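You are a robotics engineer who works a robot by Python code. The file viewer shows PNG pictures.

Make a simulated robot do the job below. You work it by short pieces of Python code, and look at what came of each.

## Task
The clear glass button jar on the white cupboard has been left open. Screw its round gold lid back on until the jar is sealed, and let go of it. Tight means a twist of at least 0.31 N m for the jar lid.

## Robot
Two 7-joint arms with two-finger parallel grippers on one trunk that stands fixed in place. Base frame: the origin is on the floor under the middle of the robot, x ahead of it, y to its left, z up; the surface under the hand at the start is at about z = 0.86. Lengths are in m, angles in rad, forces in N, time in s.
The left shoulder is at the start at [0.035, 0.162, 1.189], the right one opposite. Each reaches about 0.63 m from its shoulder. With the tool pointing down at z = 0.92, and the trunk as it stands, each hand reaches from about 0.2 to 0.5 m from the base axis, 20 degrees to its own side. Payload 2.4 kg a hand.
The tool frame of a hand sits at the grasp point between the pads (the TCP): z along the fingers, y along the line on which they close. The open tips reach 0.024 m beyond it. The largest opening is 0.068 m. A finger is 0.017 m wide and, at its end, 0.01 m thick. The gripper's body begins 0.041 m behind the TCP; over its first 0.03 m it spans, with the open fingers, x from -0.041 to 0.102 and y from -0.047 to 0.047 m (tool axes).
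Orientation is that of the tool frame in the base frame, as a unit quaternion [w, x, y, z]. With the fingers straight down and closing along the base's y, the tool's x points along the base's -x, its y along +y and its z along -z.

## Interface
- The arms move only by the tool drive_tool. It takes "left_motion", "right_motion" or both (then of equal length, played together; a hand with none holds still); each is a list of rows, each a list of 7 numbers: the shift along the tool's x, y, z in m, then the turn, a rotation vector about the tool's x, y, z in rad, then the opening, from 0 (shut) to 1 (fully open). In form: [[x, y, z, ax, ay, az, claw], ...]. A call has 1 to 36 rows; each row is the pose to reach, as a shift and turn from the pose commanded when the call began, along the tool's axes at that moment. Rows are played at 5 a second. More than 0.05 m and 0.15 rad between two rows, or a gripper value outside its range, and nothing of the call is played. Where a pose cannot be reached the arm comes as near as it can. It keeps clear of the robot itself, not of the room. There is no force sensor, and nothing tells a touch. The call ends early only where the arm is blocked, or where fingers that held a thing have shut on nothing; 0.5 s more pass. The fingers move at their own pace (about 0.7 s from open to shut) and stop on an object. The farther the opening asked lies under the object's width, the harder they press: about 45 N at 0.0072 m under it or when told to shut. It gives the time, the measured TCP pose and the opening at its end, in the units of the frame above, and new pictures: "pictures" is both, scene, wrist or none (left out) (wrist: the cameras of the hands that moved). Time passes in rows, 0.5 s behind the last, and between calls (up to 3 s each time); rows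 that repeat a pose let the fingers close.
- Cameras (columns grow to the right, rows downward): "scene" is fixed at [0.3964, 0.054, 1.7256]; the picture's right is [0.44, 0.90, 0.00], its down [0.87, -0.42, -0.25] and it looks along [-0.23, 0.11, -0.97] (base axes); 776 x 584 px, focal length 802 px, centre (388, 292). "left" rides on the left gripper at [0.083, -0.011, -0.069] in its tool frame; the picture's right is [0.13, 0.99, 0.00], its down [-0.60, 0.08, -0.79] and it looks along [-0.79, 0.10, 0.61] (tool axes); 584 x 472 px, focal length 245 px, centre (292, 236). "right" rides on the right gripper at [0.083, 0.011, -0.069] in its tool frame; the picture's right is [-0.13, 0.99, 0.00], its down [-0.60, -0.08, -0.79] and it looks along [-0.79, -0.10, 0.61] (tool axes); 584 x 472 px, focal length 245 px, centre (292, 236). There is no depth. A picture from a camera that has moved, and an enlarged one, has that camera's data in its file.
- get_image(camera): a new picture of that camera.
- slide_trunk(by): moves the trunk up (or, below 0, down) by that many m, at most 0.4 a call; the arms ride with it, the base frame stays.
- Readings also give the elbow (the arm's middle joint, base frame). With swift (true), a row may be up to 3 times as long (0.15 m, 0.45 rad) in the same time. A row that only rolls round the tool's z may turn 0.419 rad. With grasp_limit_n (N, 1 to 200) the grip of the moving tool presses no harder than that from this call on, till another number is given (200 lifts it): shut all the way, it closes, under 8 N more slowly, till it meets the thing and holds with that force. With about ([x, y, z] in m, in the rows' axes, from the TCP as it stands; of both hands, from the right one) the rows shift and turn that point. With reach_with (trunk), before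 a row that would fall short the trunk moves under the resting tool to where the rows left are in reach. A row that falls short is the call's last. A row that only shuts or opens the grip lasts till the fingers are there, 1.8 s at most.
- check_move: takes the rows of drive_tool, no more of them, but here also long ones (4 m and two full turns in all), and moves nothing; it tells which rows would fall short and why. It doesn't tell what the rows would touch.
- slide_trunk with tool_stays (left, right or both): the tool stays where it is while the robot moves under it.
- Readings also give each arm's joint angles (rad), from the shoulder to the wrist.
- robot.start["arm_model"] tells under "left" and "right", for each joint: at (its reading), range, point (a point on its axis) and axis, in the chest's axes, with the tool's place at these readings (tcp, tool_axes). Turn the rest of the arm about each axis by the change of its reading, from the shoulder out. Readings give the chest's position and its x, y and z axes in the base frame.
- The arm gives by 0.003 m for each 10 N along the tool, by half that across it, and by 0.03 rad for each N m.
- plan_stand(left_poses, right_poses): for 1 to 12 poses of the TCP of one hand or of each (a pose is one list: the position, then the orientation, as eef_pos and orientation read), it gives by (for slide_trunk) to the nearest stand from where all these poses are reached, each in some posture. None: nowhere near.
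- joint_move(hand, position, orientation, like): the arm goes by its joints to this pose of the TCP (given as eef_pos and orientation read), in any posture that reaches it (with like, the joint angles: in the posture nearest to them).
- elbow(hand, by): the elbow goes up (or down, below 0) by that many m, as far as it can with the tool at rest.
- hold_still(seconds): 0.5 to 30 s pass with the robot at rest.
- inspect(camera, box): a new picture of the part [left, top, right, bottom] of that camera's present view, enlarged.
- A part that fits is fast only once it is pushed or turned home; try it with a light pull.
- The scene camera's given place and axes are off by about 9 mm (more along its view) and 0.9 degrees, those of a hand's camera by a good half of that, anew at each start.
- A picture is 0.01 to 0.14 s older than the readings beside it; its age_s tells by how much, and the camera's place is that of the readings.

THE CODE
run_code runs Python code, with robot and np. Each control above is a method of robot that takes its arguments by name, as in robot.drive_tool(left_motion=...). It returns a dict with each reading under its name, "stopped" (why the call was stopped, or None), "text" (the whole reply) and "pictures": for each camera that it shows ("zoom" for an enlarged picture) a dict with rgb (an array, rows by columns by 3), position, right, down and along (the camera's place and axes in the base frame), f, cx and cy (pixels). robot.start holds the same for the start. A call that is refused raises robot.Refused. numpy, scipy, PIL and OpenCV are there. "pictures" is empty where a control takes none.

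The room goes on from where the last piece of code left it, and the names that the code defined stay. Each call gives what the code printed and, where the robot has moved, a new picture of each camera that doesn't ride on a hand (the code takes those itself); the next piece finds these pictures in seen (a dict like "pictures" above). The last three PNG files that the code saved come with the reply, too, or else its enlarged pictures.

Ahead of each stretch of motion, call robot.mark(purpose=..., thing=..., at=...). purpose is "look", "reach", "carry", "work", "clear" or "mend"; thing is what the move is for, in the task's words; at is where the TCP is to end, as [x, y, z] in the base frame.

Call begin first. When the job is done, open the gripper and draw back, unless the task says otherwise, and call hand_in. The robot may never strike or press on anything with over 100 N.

Request:
begin()

```text
The code runs in /workdir/runs/start0.
time: 0.0
left_eef_pos: [0.2541, 0.303, 1.1696]
left_orientation: [0.0, 0.0, 1.0, 0.0]
left_finger_gap: 0.0681
left_joint angles: [0.22, 2.019, 0.171, 1.988, 2.114, -1.676, 0.452]
left_elbow: [0.044, 0.3732, 1.2997]
right_eef_pos: [0.3228, 0.0609, 1.1857]
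right_orientation: [0.0, 0.0, 1.0, 0.001]
right_finger_gap: 0.068
right_joint angles: [2.086, 0.045, -1.468, 1.344, -1.152, 1.775, -1.775]
right_elbow: [0.247, -0.148, 1.2992]
trunk travel left (down, up): [-0.403, 0.446]
chest position: [0.0193, 0.0022, 1.1898]
chest axes: [[0.9978, -0.0002, -0.0658], [0.0, 1.0, -0.0023], [0.0658, 0.0023, 0.9978]]
at 0 s; pictures: scene
```

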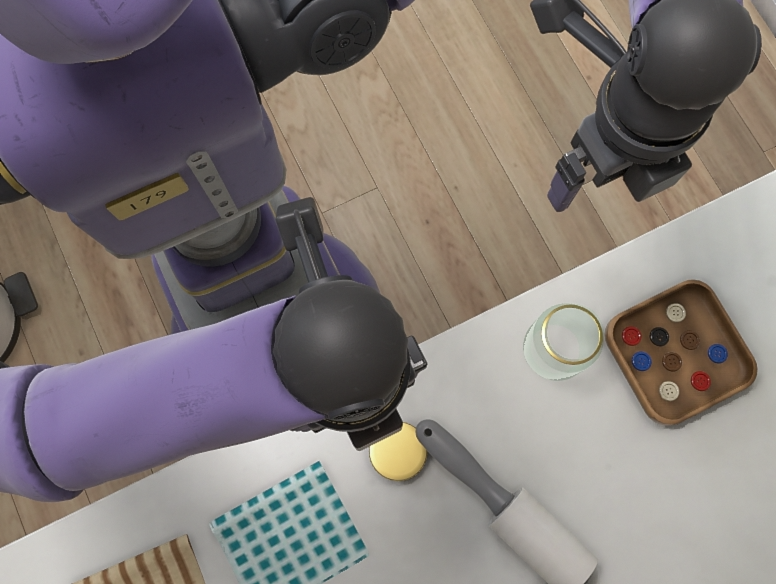

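```python
from PIL import Image
import json
print(robot.start.keys())
print(robot.start['arm_model'])
def save(p,name):
    Image.fromarray(np.asarray(p['rgb']).astype(np.uint8)).save(name)
r=robot.get_image(camera='left'); print(r['text']); L0=r['pictures']['left']; save(L0,'l0.png')
r=robot.get_image(camera='right'); R0=r['pictures']['right']; save(R0,'r0.png')
r=robot.get_image(camera='scene'); S0=r['pictures']['scene']
r=robot.inspect(camera='scene',box=[500,280,640,400]); Z0=r['pictures']['zoom']; save(Z0,'z0.png')
for p in (L0,R0,S0,Z0): print({k:v for k,v in p.items() if k!='rgb'}, p['rgb'].shape)
```

```text
dict_keys(['stopped', 'text', 'time', 'left_eef_pos', 'left_orientation', 'left_finger_gap', 'left_joint angles', 'left_elbow', 'right_eef_pos', 'right_orientation', 'right_finger_gap', 'right_joint angles', 'right_elbow', 'trunk travel left (down, up)', 'chest position', 'chest axes', 'pictures', 'arm_model'])
{'left': {'at': [0.22044, 2.01952, 0.17139, 1.98863, 2.11359, -1.67569, 0.45134], 'range': [[-1.15192, 2.96706], [-0.40143, 2.56563], [-2.56563, 2.56563], [0.03491, 2.51327], [-2.86234, 2.86234], [-2.00713, 2.00713], [-3.00197, 3.00197]], 'point': [[0.0153, 0.0984, 0.0003], [0.0153, 0.1595, 0.0005], [0.0084, 0.2241, 0.031], [0.0165, 0.3728, 0.1118], [0.0866, 0.363, 0.1375], [0.2196, 0.2979, 0.1623], [0.2235, 0.2981, 0.1074]], 'axis': [[0.0002, -1.0, -0.0023], [0.975, -0.0004, 0.2224], [0.0966, -0.9, -0.425], [0.3637, 0.4294, -0.8266], [-0.886, 0.4334, -0.1647], [-0.4341, -0.9002, -0.0337], [-0.0692, -0.004, 0.9976]], 'slides': [False, False, False, False, False, False, False], 'tcp': [0.2311, 0.2985, -0.0033], 'tool_axes': [[-0.9976, -0.0009, -0.0692], [-0.0012, 1.0, 0.0039], [0.0692, 0.004, -0.9976]]}, 'right': {'at': [2.08514, 0.04608, -1.46835, 1.34478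, -1.15209, 1.77517, -1.77465], 'range': [[-1.15192, 2.96706], [-0.40143, 2.56563], [-2.56563, 2.56563], [0.03491, 2.51327], [-2.86234, 2.86234], [-2.00713, 2.00713], [-3.00197, 3.00197]], 'point': [[0.0154, -0.1038, -0.0001], [0.0154, -0.165, -0.0003], [0.0776, -0.1684, 0.0352], [0.2227, -0.1502, 0.1211], [0.2579, -0.0896, 0.1487], [0.2855, 0.0542, 0.182], [0.2893, 0.0545, 0.1271]], 'axis': [[0.0002, -1.0, -0.0023], [0.4954, 0.0021, -0.8687], [0.8678, -0.0471, 0.4947], [-0.4968, -0.1042, 0.8616], [0.1838, 0.9576, 0.2219], [-0.9769, 0.203, -0.0669], [0.0695, 0.0057, -0.9976]], 'slides': [False, False, False, False, False, False, False], 'tcp': [0.297, 0.0551, 0.0164], 'tool_axes': [[-0.9976, 0.0006, -0.0695], [0.0002, 1.0, 0.0058], [0.0695, 0.0057, -0.9976]]}}
taken
{'position': array([0.1712, 0.2918, 1.2375]), 'right': array([-1.320e-01,  9.913e-01,  3.000e-04]), 'down': array([0.6052, 0.0803, 0.792 ]), 'along': array([ 0.7851,  0.1047, -0.6105]), 'f': 245.2, 'cx': 292.0, 'cy': 236.0, 'age_s': 0.09} (472, 584, 3)
{'position': array([0.2399, 0.0711, 1.2552]), 'right': array([ 1.303e-01,  9.914e-01, -4.000e-04]), 'down': array([ 0.6051, -0.0792,  0.7922]), 'along': array([ 0.7854, -0.1035, -0.6102]), 'f': 245.2, 'cx': 292.0, 'cy': 236.0, 'age_s': 0.089} (472, 584, 3)
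{'position': array([0.3964, 0.054 , 1.7256]), 'right': array([0.4388, 0.8986, 0.    ]), 'down': array([ 0.8694, -0.4245, -0.2529]), 'along': array([-0.2273,  0.111 , -0.9675]), 'f': 802.3, 'cx': 388.0, 'cy': 292.0, 'age_s': 0.119} (584, 776, 3)
{'position': array([0.3964, 0.054 , 1.7256]), 'right': array([0.4388, 0.8986, 0.    ]), 'down': array([ 0.8694, -0.4245, -0.2529]), 'along': array([-0.2273,  0.111 , -0.9675]), 'f': 3904.3, 'cx': -497.7, 'cy': 58.4, 'age_s': 0.119} (584, 776, 3)
at 0 s; pictures: l0.png, r0.png, z0.png
```

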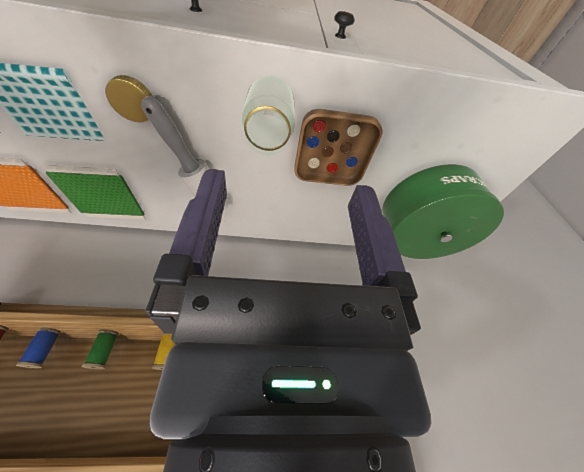

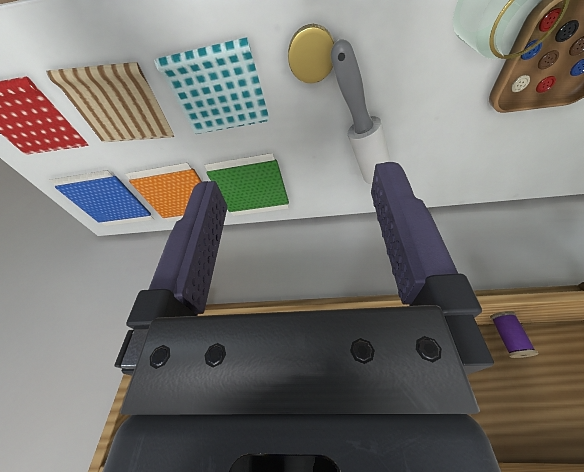

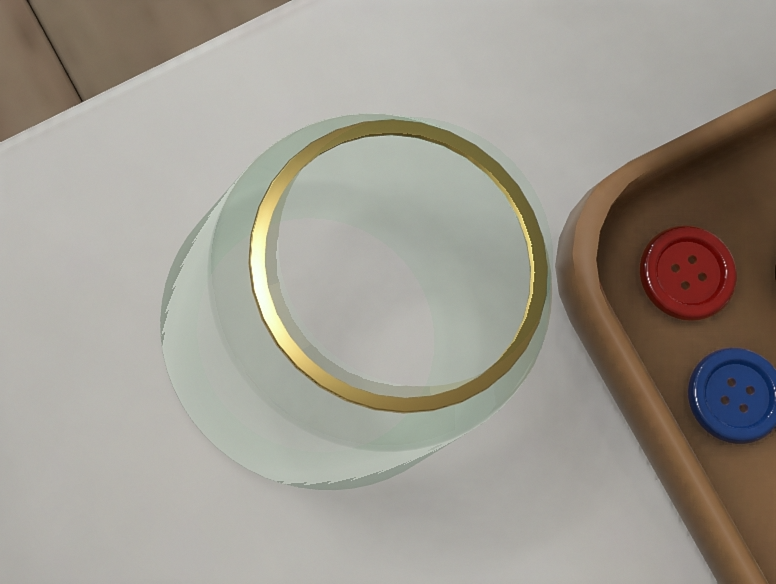

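```python
def insp(cam,box,name=None):
    p=robot.inspect(camera=cam,box=box)['pictures']['zoom']
    if name: save(p,name)
    return p
Z1=insp('scene',[340,400,460,500],'z1.png')
Z2=insp('left',[225,65,325,165],'z2.png')
Z3=insp('right',[270,10,370,100],'z3.png')
for p in (Z1,Z2,Z3): print({k:v for k,v in p.items() if k!='rgb'}, p['rgb'].shape)
```

```text
{'position': array([0.3964, 0.054 , 1.7256]), 'right': array([0.4388, 0.8986, 0.    ]), 'down': array([ 0.8694, -0.4245, -0.2529]), 'along': array([-0.2273,  0.111 , -0.9675]), 'f': 4685.2, 'cx': 317.9, 'cy': -630.7, 'age_s': 0.119} (584, 776, 3)
{'position': array([0.1712, 0.2918, 1.2375]), 'right': array([-1.320e-01,  9.913e-01,  3.000e-04]), 'down': array([0.6052, 0.0803, 0.792 ]), 'along': array([ 0.7851,  0.1047, -0.6105]), 'f': 1157.1, 'cx': 372.2, 'cy': 807.1, 'age_s': 0.09} (472, 584, 3)
{'position': array([0.2399, 0.0711, 1.2552]), 'right': array([ 1.303e-01,  9.914e-01, -4.000e-04]), 'down': array([ 0.6051, -0.0792,  0.7922]), 'along': array([ 0.7854, -0.1035, -0.6102]), 'f': 1285.7, 'cx': 145.2, 'cy': 1185.2, 'age_s': 0.089} (472, 584, 3)
at 0 s; pictures: z1.png, z2.png, z3.png
```

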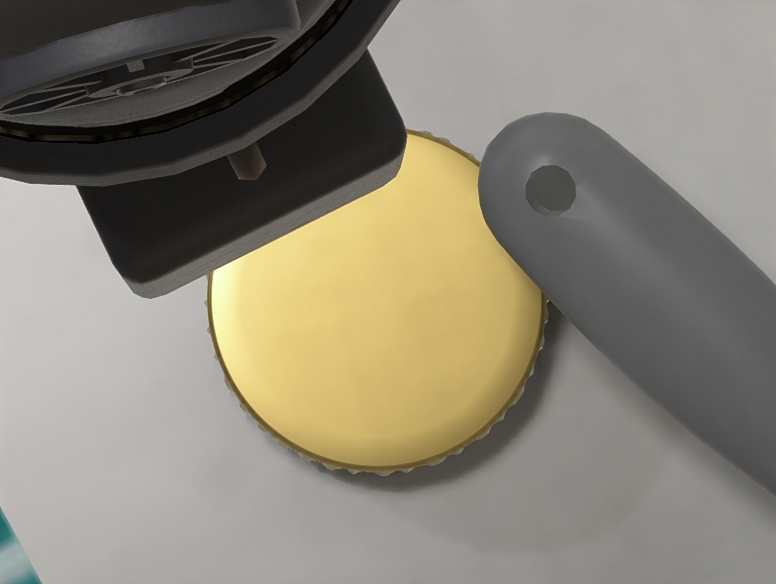

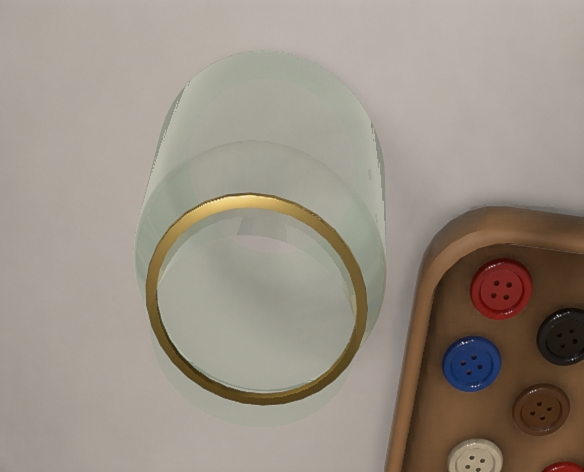

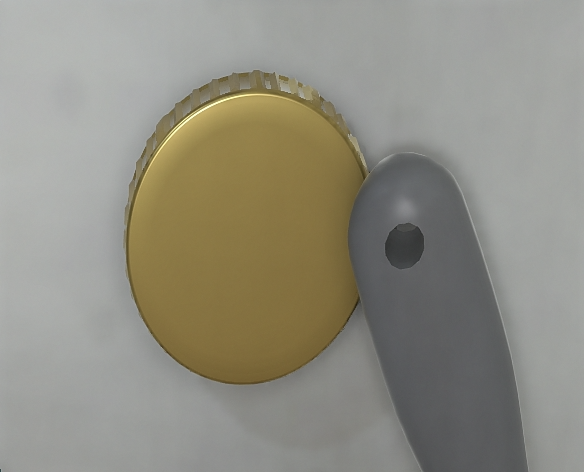

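```python
Z4=insp('left',[95,60,185,140],'z4.png')
Z5=insp('left',[90,60,250,210],'z5.png')
Z6=insp('right',[440,0,584,115],'z6.png')
for p in (Z4,Z5,Z6): print({k:v for k,v in p.items() if k!='rgb'}, p['rgb'].shape)
```

```text
{'position': array([0.1712, 0.2918, 1.2375]), 'right': array([-1.320e-01,  9.913e-01,  3.000e-04]), 'down': array([0.6052, 0.0803, 0.792 ]), 'along': array([ 0.7851,  0.1047, -0.6105]), 'f': 1446.4, 'cx': 1188.8, 'cy': 1038.4, 'age_s': 0.09} (472, 584, 3)
{'position': array([0.1712, 0.2918, 1.2375]), 'right': array([-1.320e-01,  9.913e-01,  3.000e-04]), 'down': array([0.6052, 0.0803, 0.792 ]), 'along': array([ 0.7851,  0.1047, -0.6105]), 'f': 771.4, 'cx': 675.9, 'cy': 553.8, 'age_s': 0.09} (472, 584, 3)
{'position': array([0.2399, 0.0711, 1.2552]), 'right': array([ 1.303e-01,  9.914e-01, -4.000e-04]), 'down': array([ 0.6051, -0.0792,  0.7922]), 'along': array([ 0.7854, -0.1035, -0.6102]), 'f': 994.2, 'cx': -600.2, 'cy': 957.1, 'age_s': 0.089} (472, 584, 3)
at 0 s; pictures: z4.png, z5.png, z6.png
```

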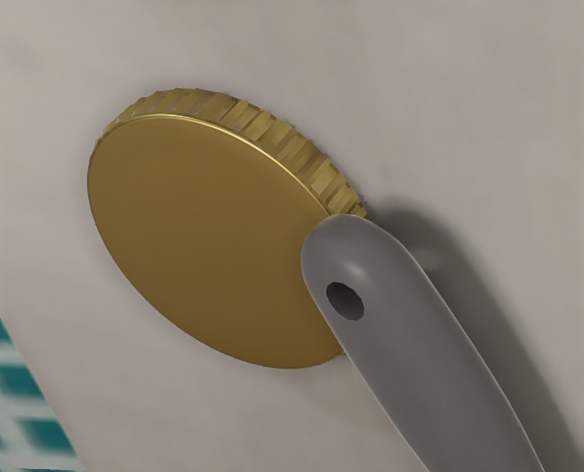

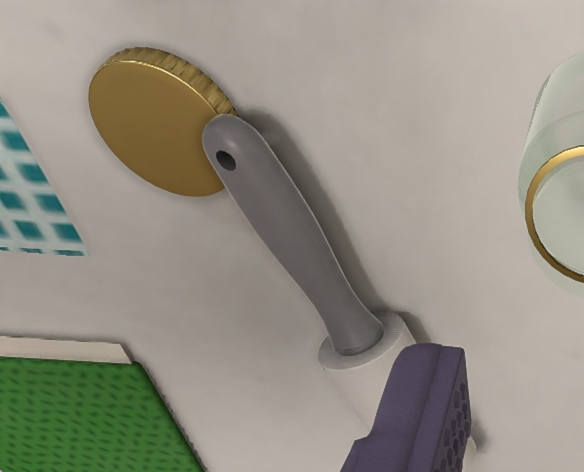

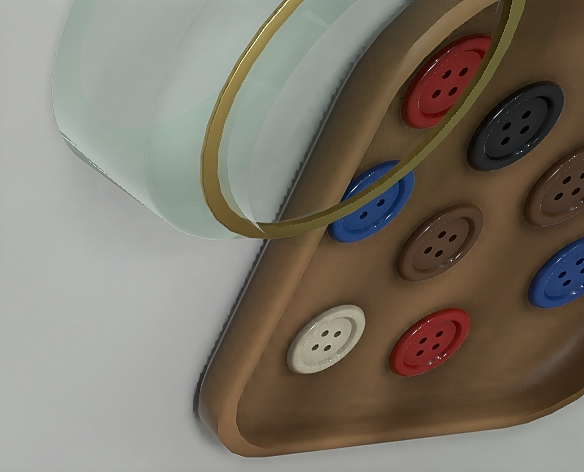

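```python
from scipy.optimize import least_squares
from scipy.spatial.transform import Rotation as Rot
import cv2
def ray(p,u,v):
    d=p['along']+p['right']*(u-p['cx'])/p['f']+p['down']*(v-p['cy'])/p['f']
    return np.array(p['position']),d/np.linalg.norm(d)
def onz(p,u,v,z):
    o,d=ray(p,u,v); return o+d*(z-o[2])/d[2]
def proj(p,X):
    X=np.atleast_2d(X)-p['position']; zz=X@p['along']
    return np.stack([p['cx']+p['f']*(X@p['right'])/zz,p['cy']+p['f']*(X@p['down'])/zz],-1)
def tri(obs):
    A=np.zeros((3,3));b=np.zeros(3)
    for p,u,v in obs:
        o,d=ray(p,u,v);M=np.eye(3)-np.outer(d,d);A+=M;b+=M@o
    X=np.linalg.solve(A,b)
    return X,[float(np.linalg.norm(np.cross(X-ray(*ob)[0],ray(*ob)[1]))) for ob in obs]
np.set_printoptions(precision=4,suppress=True,linewidth=150)
print('hole',tri([(Z1,551,190),(Z3,405,246),(Z4,345,301)]))
print('hole LR',tri([(Z3,405,246),(Z4,345,301)]))
print('lid',tri([(Z1,377,299),(Z3,248,238),(Z4,226,241)]))
print('lid LR',tri([(Z3,248,238),(Z4,226,241)]))
print('rim',tri([(Z0,399,265),(Z2,256,300)]))
print('red',tri([(Z0,688,272),(Z2,501,290),(Z6,450,81)]))
print('blue',tri([(Z0,735,395),(Z2,472,364),(Z6,371,202)]))
Z7=insp('scene',[600,270,770,430],'z7.png')
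Z8=insp('left',[285,95,395,195],'z8.png')
Z9=insp('scene',[400,400,640,584],'z9.png')
```

```text
hole (array([0.3532, 0.1195, 0.8988]), [0.0010025922188036471, 0.003030798549582462, 0.002700017481556584])
hole LR (array([0.354 , 0.1187, 0.8971]), [0.0027730983655616724, 0.0027730983655616763])
lid (array([0.3547, 0.0843, 0.8751]), [0.0016661909974104822, 0.0039686909919796065, 0.0028386167444685263])
lid LR (array([0.355 , 0.0831, 0.8739]), [0.0033240601659739687, 0.003324060165973916])
rim (array([0.3319, 0.2847, 0.9512]), [0.002242115924807173, 0.002242115924807056])
red (array([0.3544, 0.3607, 0.8823]), [0.0037332025289006994, 0.003053061713723762, 0.0032536536512757707])
blue (array([0.3826, 0.357 , 0.8807]), [0.003360748106761301, 0.002946561485311417, 0.002563560982146629])
at 0 s; pictures: z7.png, z8.png, z9.png
```

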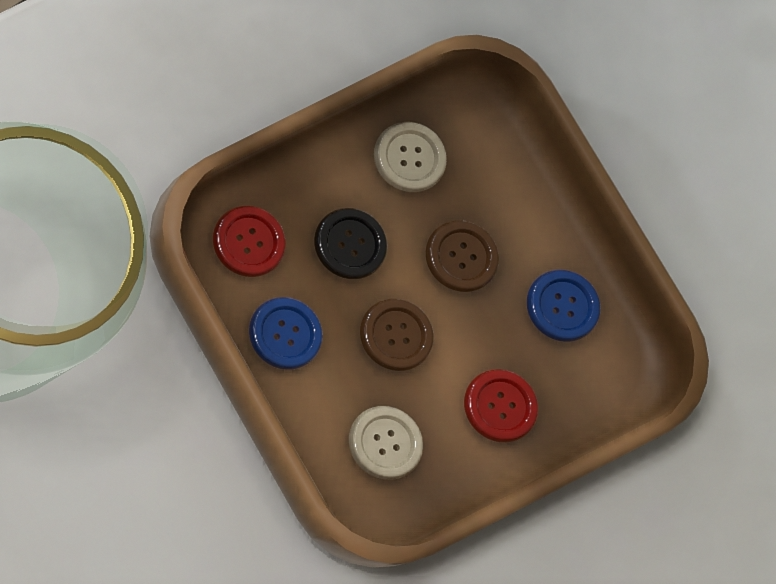

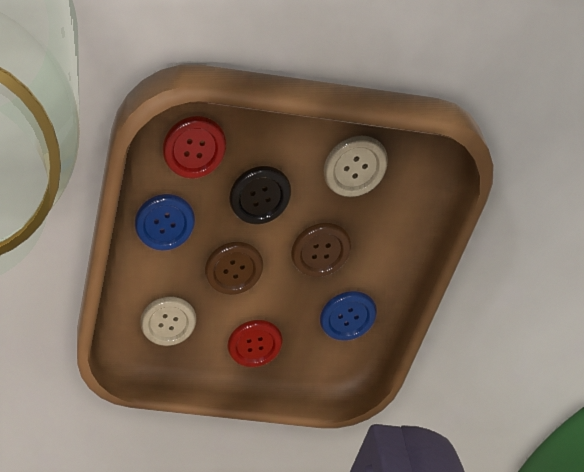

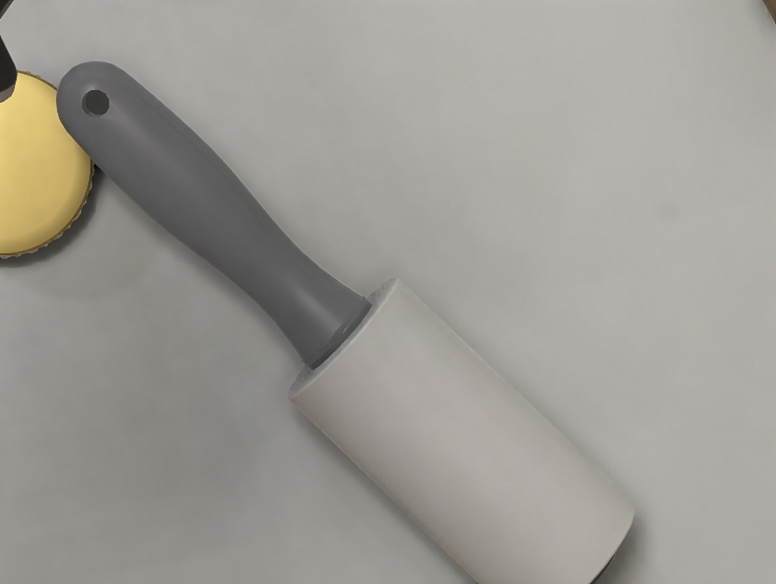

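```python
ZA=insp('scene',[190,440,390,584],'za.png')
ZB=insp('right',[140,20,290,145],'zb.png')
ZC=insp('left',[0,50,120,150],'zc.png')
```

```text
at 0 s; pictures: za.png, zb.png, zc.png
```

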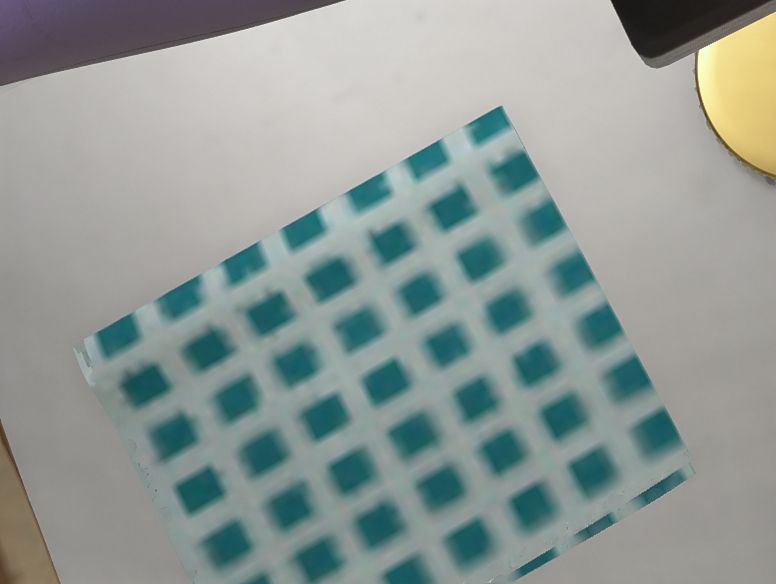

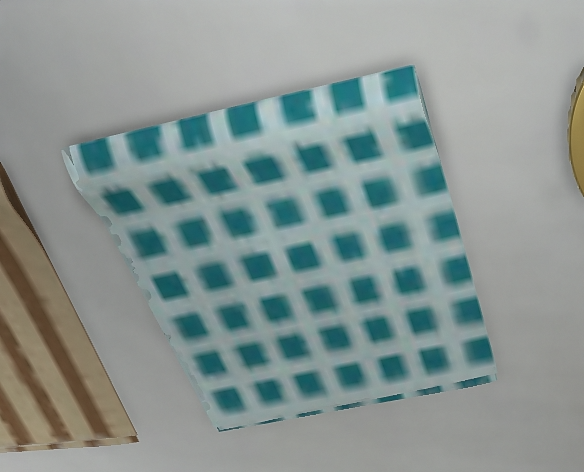

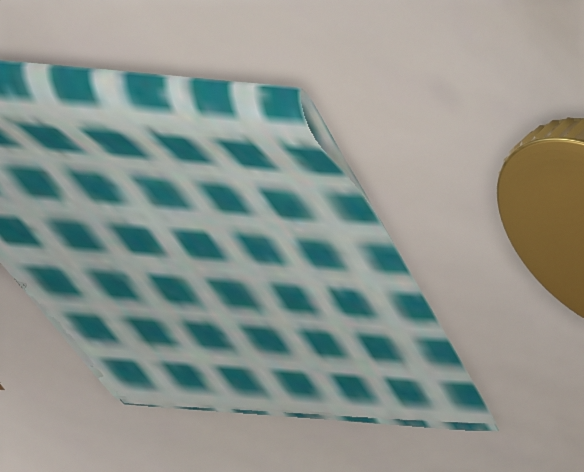

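```python
from scipy.ndimage import map_coordinates, gaussian_filter
def gold(p):
    a=np.asarray(p['rgb']).astype(float)
    return gaussian_filter((a[...,0]-a[...,2])/(a[...,0]+a[...,2]+10),0.8)
def outer(p,c,rmin,rmax,angs,thr=0.13):
    g=gold(p);out=[]
    for a in np.radians(angs):
        rs=np.arange(rmin,rmax,0.25)
        v=map_coordinates(g,[c[1]+rs*np.sin(a),c[0]+rs*np.cos(a)],order=1)
        i=np.where((v[:-1]>=thr)&(v[1:]<thr))[0]
        if len(i): 
            r_=rs[i[0]];out.append((c[0]+r_*np.cos(a),c[1]+r_*np.sin(a)))
    return np.array(out)
e_rimS=outer(Z0,(399,265),135,156,np.arange(0,360,10))
e_rimL=outer(Z2,(256,300),96,118,np.arange(0,360,10))
e_lidS=outer(Z1,(377,299),150,185,list(range(5,190,10))+[285,295,302],0.16)
e_lidR=outer(Z3,(248,238),100,160,list(range(40,170,10)),0.16)
e_lidR=np.vstack([e_lidR,[(252,91),(200,103),(160,139),(300,102),(340,135)]])
e_lidL=outer(Z4,(226,241),90,175,list(range(50,200,10)),0.22)
e_lidL=np.vstack([e_lidL,[(160,114),(220,125),(270,152),(310,188),(115,124)]])
def draw(p,pts,name,col=(255,0,0)):
    im=np.ascontiguousarray(np.asarray(p['rgb']).astype(np.uint8)).copy()
    for u,v in pts: cv2.circle(im,(int(round(u)),int(round(v))),2,col,-1)
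    if name: Image.fromarray(im).save(name)
    return im
pts={
'hole':[('s',Z1,551,190),('r',Z3,405,246),('l',Z4,345,301)],
'b_red':[('s',Z7,249,241),('l',Z8,195,148),('r',Z6,451,82)],
'b_blue':[('s',Z7,286,333),('l',Z8,165,223),('r',Z6,372,202)],
'b_black':[('s',Z7,351,243),('l',Z8,260,196),('r',Z6,517,127)],
'b_wh1':[('s',Z7,411,157),('l',Z8,356,167)],
'b_br1':[('s',Z7,462,255),('l',Z8,321,250)],
'b_br2':[('s',Z7,397,334),('l',Z8,234,269),('r',Z6,441,243)],
'b_wh2':[('s',Z7,386,442),('l',Z8,168,322),('r',Z6,327,340)],
'b_red2':[('s',Z7,501,405),('l',Z8,255,344),('r',Z6,431,342)],
'b_blue2':[('s',Z7,564,305),('l',Z8,348,316)],
'c1':[('s',ZA,692,472),('r',ZB,495,379),('l',ZC,496,430)],
'c2':[('s',ZA,592,470),('r',ZB,434,359),('l',ZC,405,392)],
'c3':[('s',ZA,451,207),('r',ZB,363,146),('l',ZC,246,153)],
'c4':[('s',ZA,386,381),('r',ZB,302,257),('l',ZC,198,245)],
'c5':[('s',ZA,200,490),('r',ZB,170,286),('l',ZC,14,231)],
'c6':[('s',ZA,146,385),('r',ZB,122,200)],
'c7':[('r',ZB,218,431),('l',ZC,123,403)],
}
for k,v in pts.items(): print(k,*[np.array(x) for x in tri([o[1:] for o in v])])
ims=[draw(Z0,e_rimS,None)[50:522,100:684],draw(Z2,e_rimL,None),draw(Z1,e_lidS,None)[50:522,100:684],draw(Z3,e_lidR,None),draw(Z4,e_lidL,None)]
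ims.append(ims[-1]*0)
Image.fromarray(np.vstack([np.hstack(ims[:3]),np.hstack(ims[3:])])).save('o.png')
```

```text
hole [0.3532 0.1195 0.8988] [0.001  0.003  0.0027]
b_red [0.3545 0.3609 0.8822] [0.0035 0.0029 0.0031]
b_blue [0.3827 0.3572 0.8808] [0.0036 0.0031 0.0027]
b_black [0.368  0.3866 0.8826] [0.0042 0.0038 0.003 ]
b_wh1 [0.3552 0.4146 0.8839] [0.0041 0.0041]
b_br1 [0.387  0.4134 0.8818] [0.0043 0.0043]
b_br2 [0.3971 0.3854 0.8811] [0.0041 0.0039 0.0026]
b_wh2 [0.423  0.367  0.8799] [0.0037 0.0037 0.0021]
b_red2 [0.4282 0.4018 0.8804] [0.0042 0.0045 0.0024]
b_blue2 [0.4129 0.4326 0.88  ] [0.0048 0.0048]
c1 [0.436  0.0107 0.8618] [0.0021 0.0039 0.0026]
c2 [ 0.4238 -0.0127  0.8632] [0.0021 0.0041 0.0028]
c3 [ 0.3466 -0.0174  0.8667] [0.0019 0.0048 0.0045]
c4 [ 0.3796 -0.0526  0.8624] [0.0024 0.0054 0.0043]
c5 [ 0.3832 -0.1083  0.8614] [0.0024 0.0061 0.0049]
c6 [ 0.3496 -0.1094  0.8717] [0.0039 0.0039]
c7 [ 0.4542 -0.1305  0.8437] [0.0027 0.0027]
at 0 s; pictures: o.png
```

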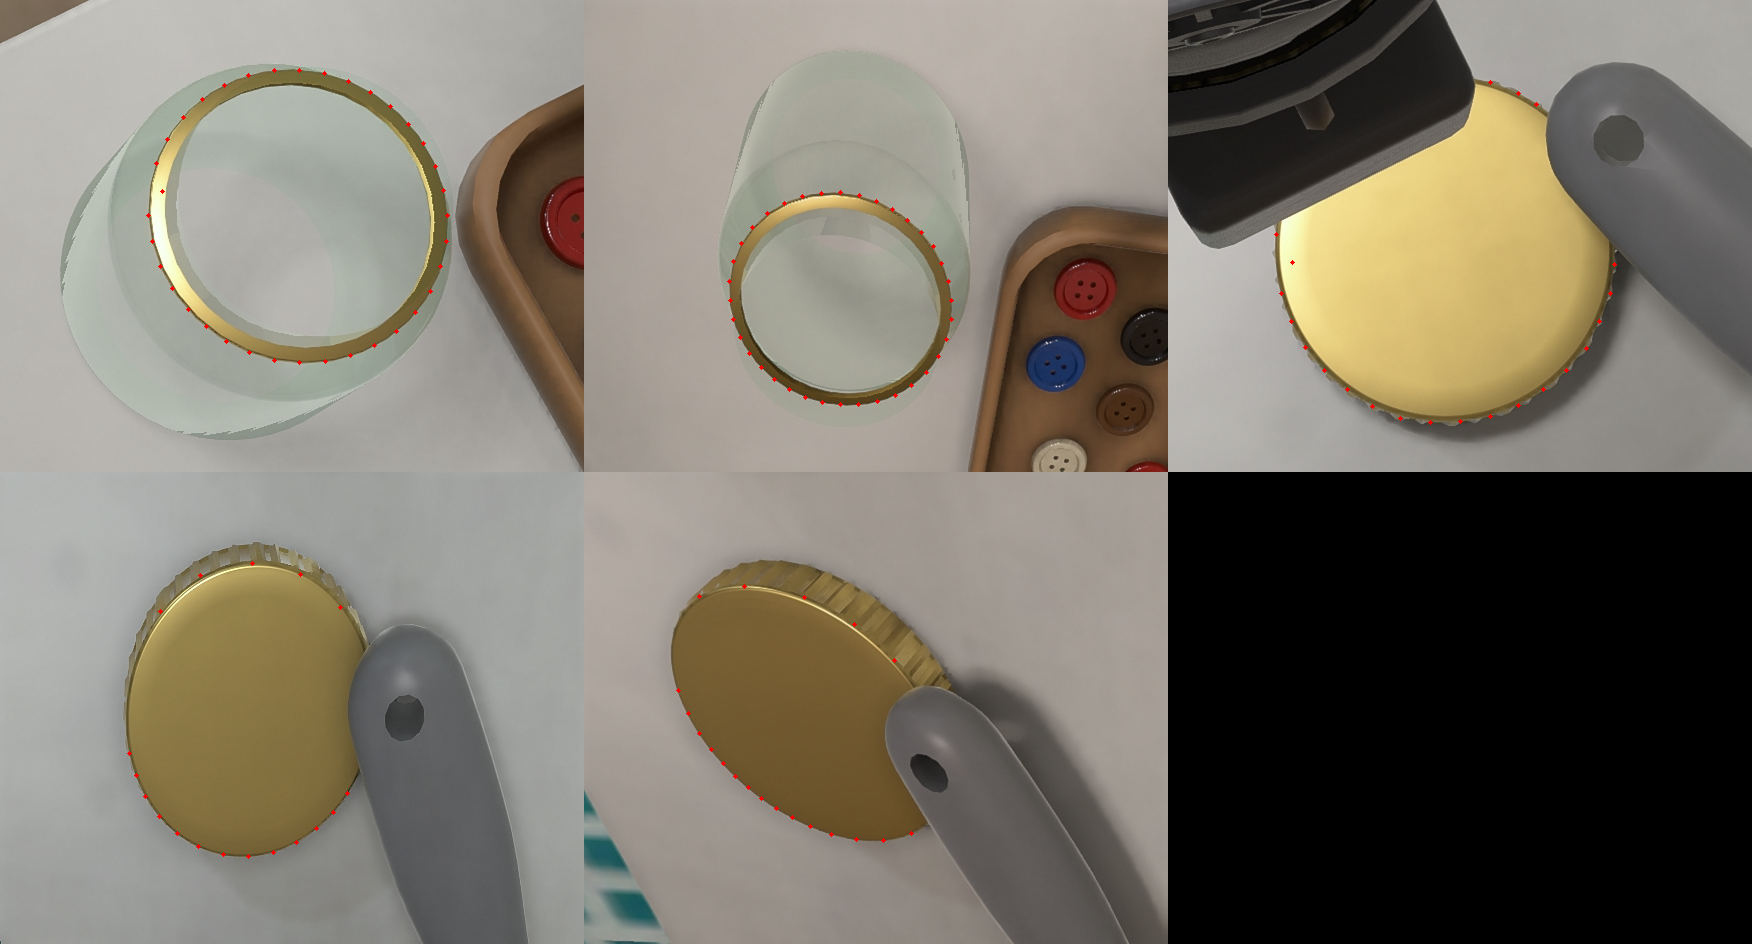

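```python
FL=insp('left',[140,150,440,380],'fl.png')
FR=insp('right',[110,140,500,400],'fr.png')
def qR(q): return Rot.from_quat([q[1],q[2],q[3],q[0]]).as_matrix()
for h,p in (('left',FL),('right',FR)):
    P=np.array(robot.start[h+'_eef_pos']);Rm=qR(robot.start[h+'_orientation'])
    print(h,p['f'],p['cx'],p['cy'])
    for y in (-.034,.034):
        for x in (.0085,-.0085):
            print(x,y,proj(p,P+Rm@np.array([x,y,.024])))
```

```text
left 477.2 295.9 179.5
0.0085 -0.034 [[157.7991  53.576 ]]
-0.0085 -0.034 [[163.9545 106.0984]]
0.0085 0.034 [[435.7936  82.9451]]
-0.0085 0.034 [[413.6363 129.6912]]
right 367.1 272.5 185.1
0.0085 -0.034 [[168.45   106.8244]]
-0.0085 -0.034 [[184.9537 142.9529]]
0.0085 0.034 [[380.9444  84.7413]]
-0.0085 0.034 [[375.9197 125.2403]]
at 0 s; pictures: fl.png, fr.png
```

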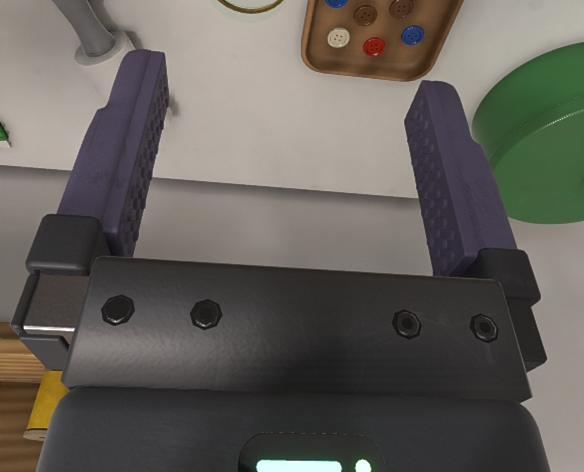

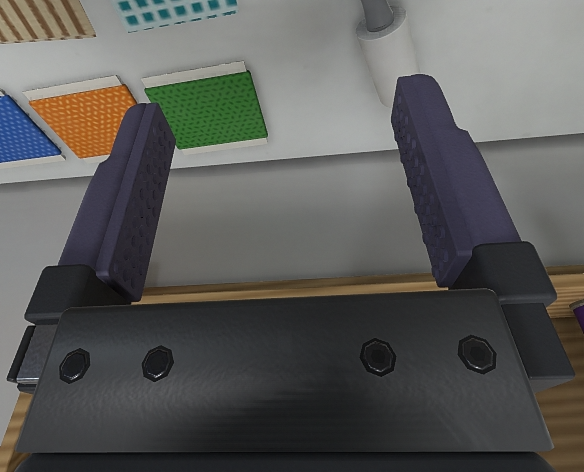

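```python
F1=insp('left',[170,155,260,235]);F2=insp('left',[320,170,410,250]);F3=insp('right',[165,170,255,250]);F4=insp('right',[345,150,435,230])
Image.fromarray(np.vstack([np.hstack([F1['rgb'],F2['rgb']]),np.hstack([F3['rgb'],F4['rgb']])]).astype(np.uint8)).save('o.png')
G1=insp('left',[170,260,270,340]);G2=insp('left',[325,270,425,350]);G3=insp('right',[135,305,235,385]);G4=insp('right',[345,295,455,385])
Image.fromarray(np.clip(np.vstack([np.hstack([G1['rgb'],G2['rgb']]),np.hstack([G3['rgb'],G4['rgb']])])*1.6,0,255).astype(np.uint8)).save('o2.png')
```

```text
at 0 s; pictures: o.png, o2.png
```

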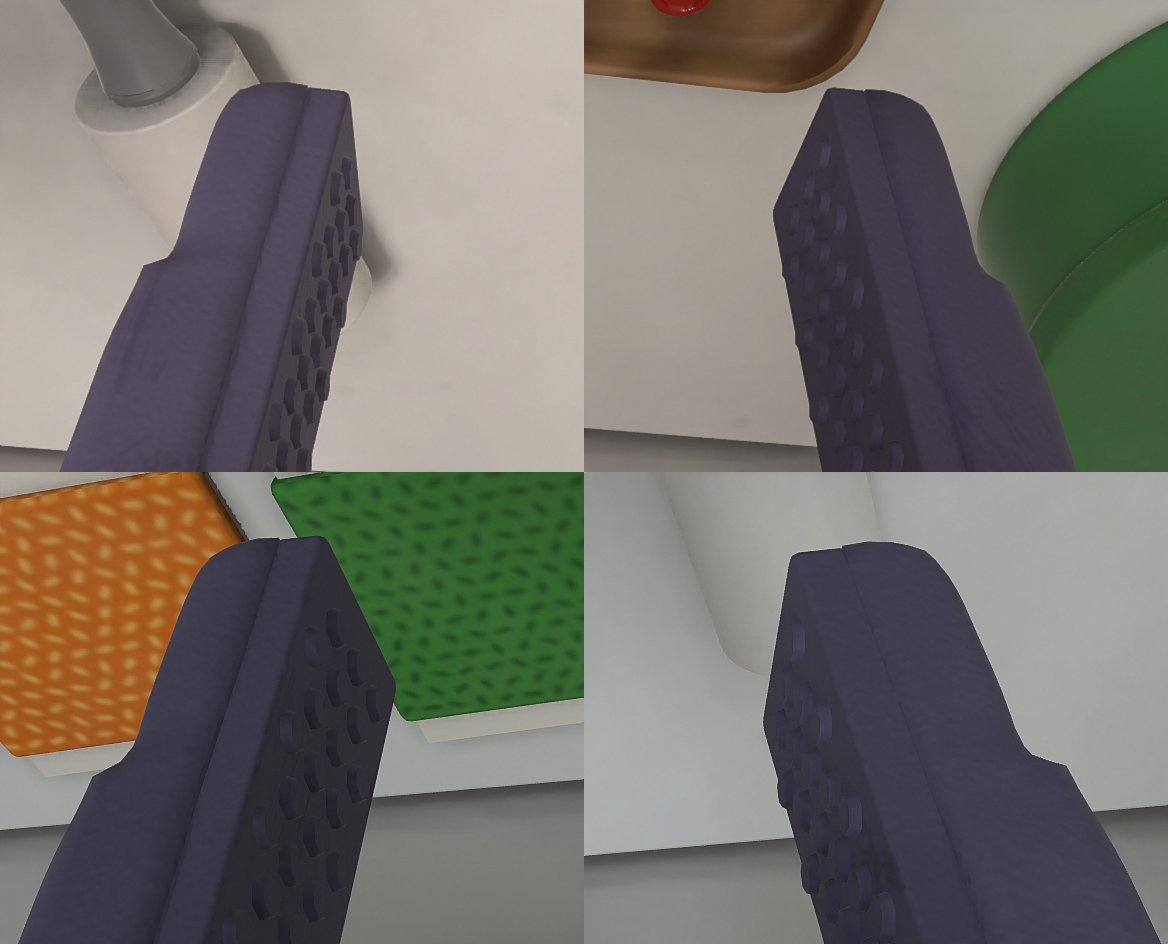

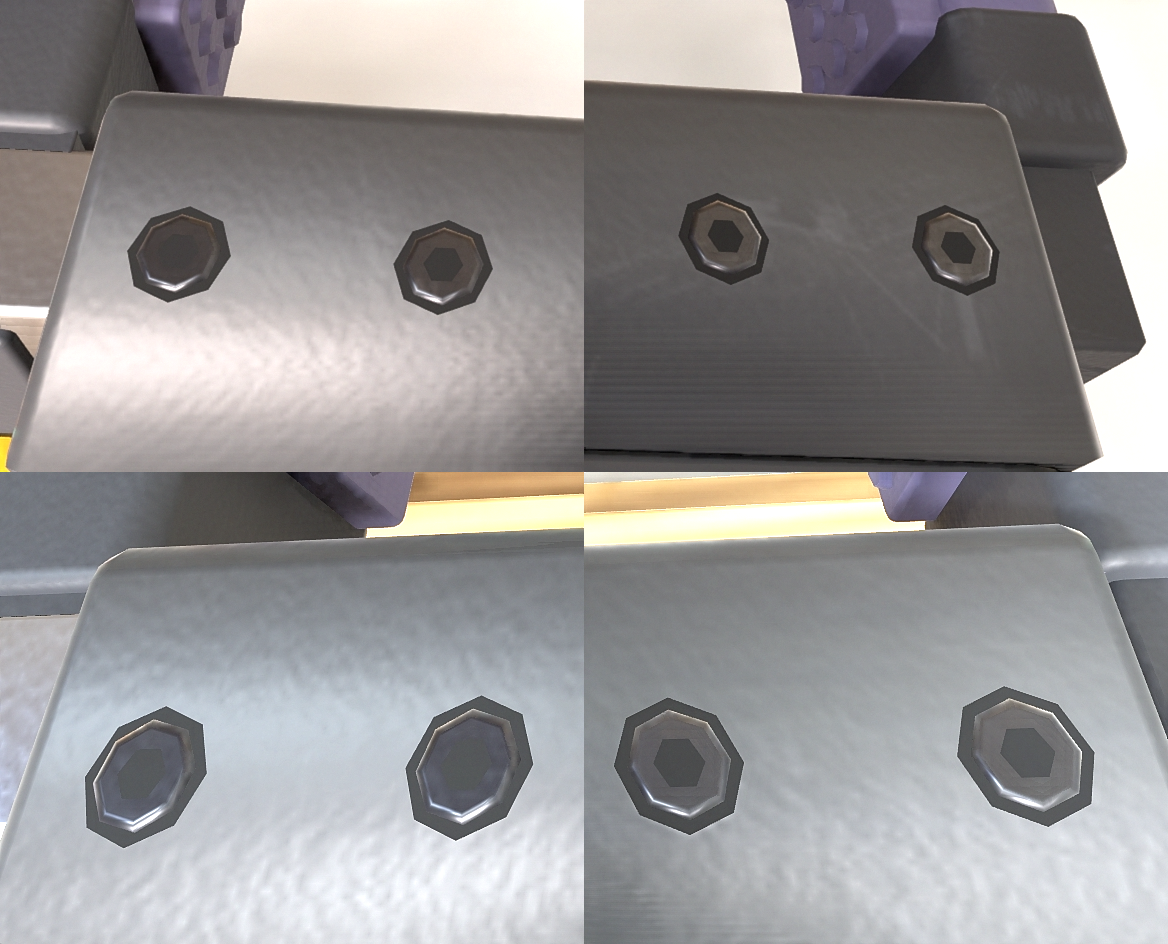

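```python
def corr(p,e):
    B=np.stack([p['right'],p['down'],p['along']],1)
    B2=B@Rot.from_rotvec(e[3:6]).as_matrix()
    q=dict(p);q['position']=np.array(p['position'])+B@e[:3];q['right'],q['down'],q['along']=B2.T
    return q
T0={h[0]:(np.array(robot.start[h+'_eef_pos']),qR(robot.start[h+'_orientation'])) for h in ('left','right')}
for h,p in (('l',L0),('r',R0)):
    P,Rm=T0[h];print(h,Rm.T@(p['position']-P),Rm.T@p['right'],Rm.T@p['down'],Rm.T@p['along'])
gf={'tipn':([.0085,.034,.024],[.0007,.0005,.0007],[('l',F1,-1,348,92),('l',F2,1,244,88),('r',F3,-1,326,64),('r',F4,1,207,82)]),
'tipf':([-.0085,.034,.024],[.0007,.0005,.0007],[('l',F1,-1,363,228),('l',F2,1,189,213),('r',F3,-1,396,214),('r',F4,1,179,250)]),
'seam':([.0085,.038,.024],[.001,.01,.001],[('l',F1,-1,308,86),('l',F2,1,281,90),('r',F3,-1,280,67),('r',F4,1,258,75)]),
'step':([.0085,.047,.0],[.01,.02,.02],[('l',F1,-1,143,265),('l',F2,1,422,285),('r',F3,-1,93,304),('r',F4,1,483,294)]),
'so':([.02,.028,-.045],[.05]*3,[('l',G1,-1,179,254),('l',G2,1,372,250),('r',G3,-1,146,305),('r',G4,1,442,284)]),
'si':([.02,.015,-.045],[.05]*3,[('l',G1,-1,443,267),('l',G2,1,140,238),('r',G3,-1,469,296),('r',G4,1,95,294)]),
'pc':([.02,.033,-.04],[.05]*3,[('l',G1,-1,120,95),('l',G2,1,413,109),('r',G3,-1,113,85),('r',G4,1,491,58)])}
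e_rimR=np.array([(201,165),(208,120),(232,68),(262,25),(206,207),(228,231),(265,239),(310,231),(365,206),(420,167),(470,112),(505,58)])
circs={'rim':([.332,.285,.951,.03],[('s',Z0,e_rimS),('l',Z2,e_rimL),('r',Z6,e_rimR)]),
'lid':([.355,.084,.875,.031],[('s',Z1,e_lidS),('r',Z3,e_lidR),('l',Z4,e_lidL)])}
def bundle(verbose=True):
    x0=[0.]*18
    for k,v in pts.items(): x0+=list(tri([o[1:] for o in v])[0])
    for k,v in gf.items(): x0+=v[0]
    for k,v in circs.items(): x0+=list(v[0])
    def f(x,out=None):
        E={'s':x[:6],'l':x[6:12],'r':x[12:18]};res=[]
        res+=list(E['s']/np.array([.006,.006,.015,.011,.011,.011]))
        for h in 'lr':res+=list(E[h]/np.array([.004,.004,.01,.007,.007,.007]))
        i=18;bz=[]
        for k,v in pts.items():
            X=x[i:i+3];i+=3;rr=[]
            for c,p,u,w in v: rr+=list((proj(corr(p,E[c]),X)[0]-(u,w))/(2.5 if k[0]=='c' else 1.5))
            res+=rr
            if k.startswith('b_'):bz.append(X[2])
            if out is not None: out[k]=(X,np.abs(rr).max())
        res+=list((np.array(bz)-np.mean(bz))/.0005)
        G={}
        for k,(m,s,v) in gf.items():
            X=x[i:i+3];i+=3;rr=list((X-m)/s);G[k]=X
            for c,p,sg,u,w in v: rr+=list((proj(corr(p,E[c]),T0[c][0]+T0[c][1]@(X*[1,sg,1]))[0]-(u,w))/2.5)
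            res+=rr
            if out is not None: out[k]=(X,np.abs(rr).max())
        res+=list((G['tipn']-G['tipf']*[-1,1,1])/.0003)
        for k,(m,v) in circs.items():
            X=x[i:i+4];i+=4;rr=[]
            for c,p,e in v:
                q=corr(p,E[c])
                for u,w in e: rr.append((np.linalg.norm(onz(q,u,w,X[2])[:2]-X[:2])-X[3])/.0008)
            res+=rr
            if out is not None: out[k]=(X,np.std(rr))
        return np.array(res)
    s=least_squares(f,np.array(x0),loss='soft_l1',x_scale=0.01)
    out={};f(s.x,out)
    E={'s':s.x[:6],'l':s.x[6:12],'r':s.x[12:18]}
    sd=np.sqrt(np.diag(np.linalg.inv(s.jac.T@s.jac)))
    if verbose:
        print(E);print(sd[:18],sd[-4*len(circs):])
        for k,v in out.items():print(k,v[0],round(v[1],2))
    return E,out
E,out=bundle()
```

```text
l [ 0.0829 -0.0112 -0.0679] [ 0.132   0.9913 -0.0003] [-0.6052  0.0803 -0.792 ] [-0.7851  0.1047  0.6105]
r [ 0.0829  0.0103 -0.0695] [-0.1303  0.9914  0.0024] [-0.6051 -0.0776 -0.7924] [-0.7854 -0.1047  0.61  ]
{'s': array([-0.0029,  0.0022, -0.0006, -0.0069,  0.0005,  0.0005]), 'l': array([ 0.0003,  0.003 , -0.0086, -0.0014,  0.0047, -0.0013]), 'r': array([-0.0008, -0.0012,  0.0139,  0.0005,  0.0017, -0.0006])}
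[0.0029 0.0042 0.0018 0.0054 0.0036 0.0018 0.0002 0.0007 0.0014 0.0037 0.0016 0.0012 0.0002 0.0006 0.0011 0.0039 0.0016 0.001 ] [0.0014 0.0004 0.0015 0.0001 0.0016 0.0004 0.002  0.0002]
hole [0.3589 0.115  0.8941] 0.36
b_red [0.3625 0.3634 0.8668] 0.46
b_blue [0.3911 0.3591 0.8667] 0.26
b_black [0.3764 0.3902 0.8668] 0.12
b_wh1 [0.3616 0.42   0.8668] 0.05
b_br1 [0.394  0.418  0.8668] 0.12
b_br2 [0.4059 0.3883 0.8668] 0.25
b_wh2 [0.4321 0.3689 0.8668] 0.24
b_red2 [0.4375 0.405  0.8668] 0.3
b_blue2 [0.4202 0.4373 0.8668] 0.28
c1 [0.4417 0.0066 0.859 ] 0.19
c2 [ 0.4293 -0.0169  0.8607] 0.3
c3 [ 0.352  -0.0217  0.8641] 0.46
c4 [ 0.3849 -0.0567  0.8602] 0.14
c5 [ 0.3886 -0.1124  0.8591] 0.18
c6 [ 0.3577 -0.1145  0.8613] 0.24
c7 [ 0.449  -0.1206  0.8584] 0.03
tipn [0.0079 0.0339 0.0241] 0.92
tipf [-0.0078  0.034   0.0241] 1.05
seam [0.0083 0.0372 0.0237] 0.53
step [0.008  0.0451 0.0017] 0.71
so [ 0.0185  0.028  -0.0483] 0.31
si [ 0.0186  0.0153 -0.0483] 0.4
pc [ 0.0178  0.033  -0.0396] 0.71
rim [0.3379 0.2836 0.9412 0.0306] 0.48
lid [0.3613 0.0801 0.8724 0.0302] 0.5
at 0 s; pictures: none, as the robot has not moved
```

```python
cS=lambda p:corr(p,E['s']);cL=lambda p:corr(p,E['l']);cR=lambda p:corr(p,E['r'])
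J=out['rim'][0][:2].copy();LID=out['lid'][0].copy()
def axd(p,u,v,c):
    o,d=ray(p,u,v);t=((c-o[:2])@d[:2])/(d[:2]@d[:2]);X=o+t*d;return np.linalg.norm(X[:2]-c),X[2]
for p,uv in [(cS(Z0),(200,228)),(cS(Z0),(420,462)),(cL(Z2),(150,180)),(cL(Z2),(386,210)),(cR(Z6),(120,198))]: print(axd(p,*uv,J))
for p,uvs in [(cS(Z0),[(161,330),(200,432),(320,490)]),(cL(Z2),[(265,50),(200,72),(340,75)]),(cR(Z6),[(52,90),(65,10)])]:
    print([round(np.linalg.norm(onz(p,*uv,.86)[:2]-J),4) for uv in uvs])
def circ(c,z,r,n=48):
    a=np.linspace(0,2*np.pi,n,endpoint=False);return np.stack([c[0]+r*np.cos(a),c[1]+r*np.sin(a),np.full(n,z)],1)
def enh(p,lo=110,hi=200):
    q=dict(p);q['rgb']=np.clip((np.asarray(p['rgb']).astype(float)-lo)*255/(hi-lo),0,255);return q
save(enh(Z0,130,210),'a.png');save(enh(Z2,120,190),'b.png');save(enh(Z6,100,190),'c.png')
print('roller',[onz(cS(Z9),u,v,.884) for u,v in [(75,68),(57,105),(95,160),(140,80),(205,148),(160,225),(290,395),(396,278),(635,515)]])
print('tray',[onz(cS(Z7),u,v,.878) for u,v in [(151,235),(190,165),(470,35),(708,370),(400,563),(325,530)]])
print('edge',[onz(cS(S0),u,v,.858) for u,v in [(0,547),(430,338),(776,171)]])
print('tin',[onz(cL(L0),u,v,.858) for u,v in [(383,205),(420,170),(460,165)]])
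```

```text
(np.float64(0.03517533030289421), np.float64(0.8665773758554451))
(np.float64(0.03566977877408702), np.float64(0.8712429978359362))
(np.float64(0.035319156272961796), np.float64(0.8955334853514184))
(np.float64(0.03611855431547363), np.float64(0.8876283936931654))
(np.float64(0.037553102918764555), np.float64(0.8955632320994251))
[np.float64(0.0351), np.float64(0.035), np.float64(0.0349)]
[np.float64(0.0345), np.float64(0.0346), np.float64(0.0357)]
[np.float64(0.0343), np.float64(0.0351)]
roller [array([0.3453, 0.1148, 0.884 ]), array([0.3534, 0.1042, 0.884 ]), array([0.3746, 0.1074, 0.884 ]), array([0.3581, 0.1322, 0.884 ]), array([0.3869, 0.1412, 0.884 ]), array([0.4022, 0.1169, 0.884 ]), array([0.4673, 0.13  , 0.884 ]), array([0.4503, 0.1774, 0.884 ]), array([0.547 , 0.2104, 0.884 ])]
tray [array([0.3486, 0.3341, 0.878 ]), array([0.3353, 0.355 , 0.878 ]), array([0.3375, 0.4505, 0.878 ]), array([0.4547, 0.4599, 0.878 ]), array([0.4631, 0.3505, 0.878 ]), array([0.4456, 0.336 , 0.878 ])]
edge [array([ 0.2674, -0.3316,  0.858 ]), array([0.2665, 0.1661, 0.858 ]), array([0.267 , 0.6156, 0.858 ])]
tin [array([0.5257, 0.5463, 0.858 ]), array([0.426 , 0.5763, 0.858 ]), array([0.4051, 0.6448, 0.858 ])]
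at 0 s; pictures: a.png, b.png, c.png
```

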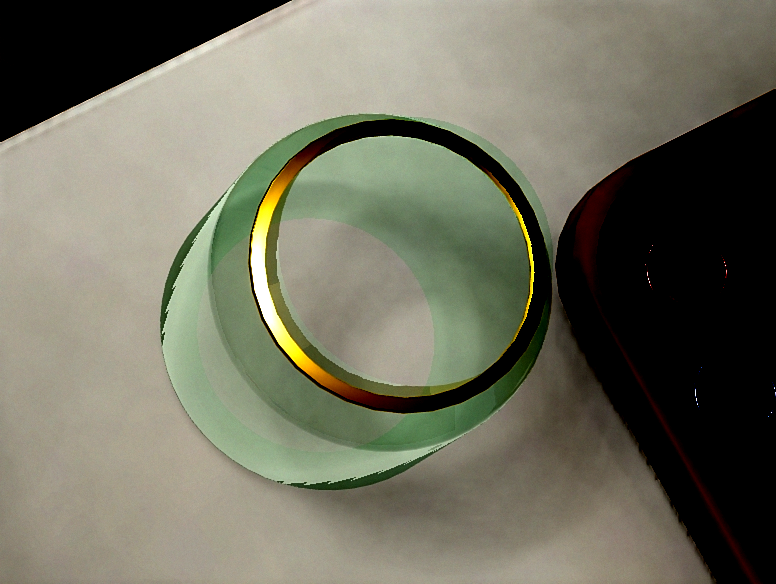

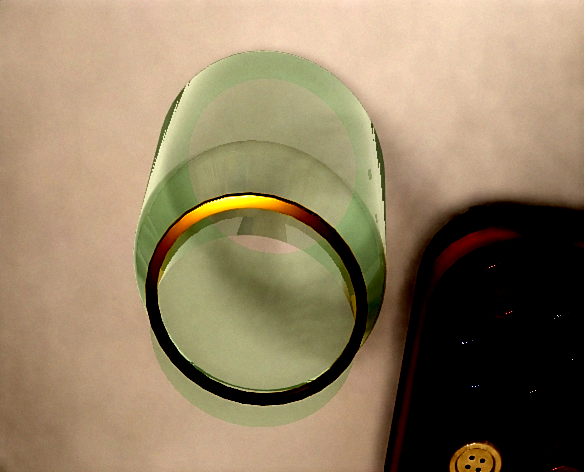

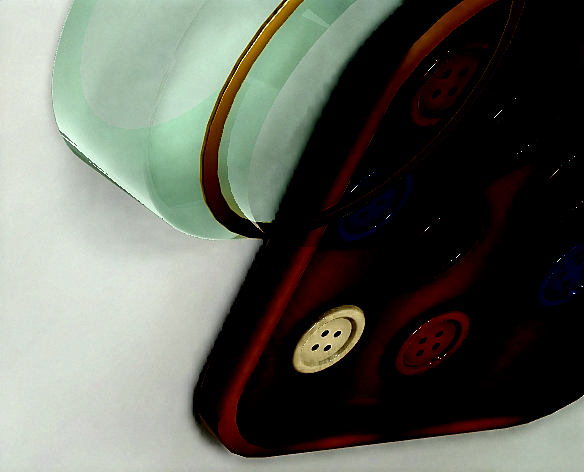

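```python
def prof(p,u,v,zs): return np.array([np.linalg.norm(onz(p,u,v,z)[:2]-J) for z in zs])
zs=np.arange(.915,.966,.005);print(zs)
print('shoulder L',prof(cL(Z2),256,140,zs))
print('shoulder S',prof(cS(Z0),209,290,zs))
print('shoulder S top',prof(cS(Z0),360,114,zs))
print('shoulder R',prof(cR(Z6),147,155,zs))
print('neck top far L',prof(cL(Z2),256,427,zs))
print('neck top far S',prof(cS(Z0),515,165,zs))
print('neck near L',prof(cL(Z2),256,234,zs))
print('neck near S',prof(cS(Z0),277,265,zs))
print('neck near R',prof(cR(Z6),252,195,zs))
print('neck near R2',prof(cR(Z6),226,170,zs))
print('ring inner L',prof(cL(Z2),256,208,zs))
print('ring inner far L',prof(cL(Z2),256,391,zs))
print('ring inner S',prof(cS(Z0),267,265,zs))
Y1=insp('left',[235,90,305,160]);save(enh(Y1,120,190),'a.png')
Y2=insp('right',[480,0,584,84]);save(enh(Y2,40,170),'b.png')
Y3=insp('scene',[520,290,620,385]);save(enh(Y3,130,200),'c.png')
```

```text
[0.915 0.92  0.925 0.93  0.935 0.94  0.945 0.95  0.955 0.96  0.965]
shoulder L [0.0323 0.0344 0.0365 0.0386 0.0407 0.0428 0.0449 0.047  0.0491 0.0512 0.0533]
shoulder S [0.034  0.0349 0.0359 0.0369 0.0379 0.0389 0.04   0.041  0.0421 0.0432 0.0443]
shoulder S top [0.0379 0.0368 0.0356 0.0345 0.0335 0.0325 0.0315 0.0306 0.0298 0.0291 0.0284]
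shoulder R [0.0319 0.0337 0.0357 0.0378 0.0401 0.0425 0.045  0.0476 0.0503 0.053  0.0558]
neck top far L [0.0562 0.0528 0.0493 0.0459 0.0425 0.039  0.0356 0.0321 0.0287 0.0253 0.0218]
neck top far S [0.042  0.0402 0.0385 0.0368 0.035  0.0333 0.0315 0.0298 0.028  0.0263 0.0246]
neck near L [0.0074 0.0097 0.0122 0.0146 0.0171 0.0195 0.022  0.0245 0.027  0.0295 0.032 ]
neck near S [0.02   0.0208 0.0216 0.0225 0.0234 0.0244 0.0255 0.0265 0.0276 0.0287 0.0299]
neck near R [0.0297 0.0275 0.0258 0.0245 0.0237 0.0235 0.0239 0.0249 0.0263 0.0282 0.0305]
neck near R2 [0.0229 0.0223 0.0222 0.0226 0.0236 0.0251 0.027  0.0292 0.0316 0.0343 0.0371]
ring inner L [0.0145 0.0168 0.0192 0.0215 0.0239 0.0263 0.0286 0.031  0.0334 0.0358 0.0381]
ring inner far L [0.043  0.0398 0.0365 0.0333 0.03   0.0268 0.0235 0.0203 0.0171 0.0138 0.0106]
ring inner S [0.0221 0.0229 0.0237 0.0246 0.0255 0.0265 0.0275 0.0285 0.0296 0.0307 0.0318]
at 0 s; pictures: a.png, b.png, c.png
```

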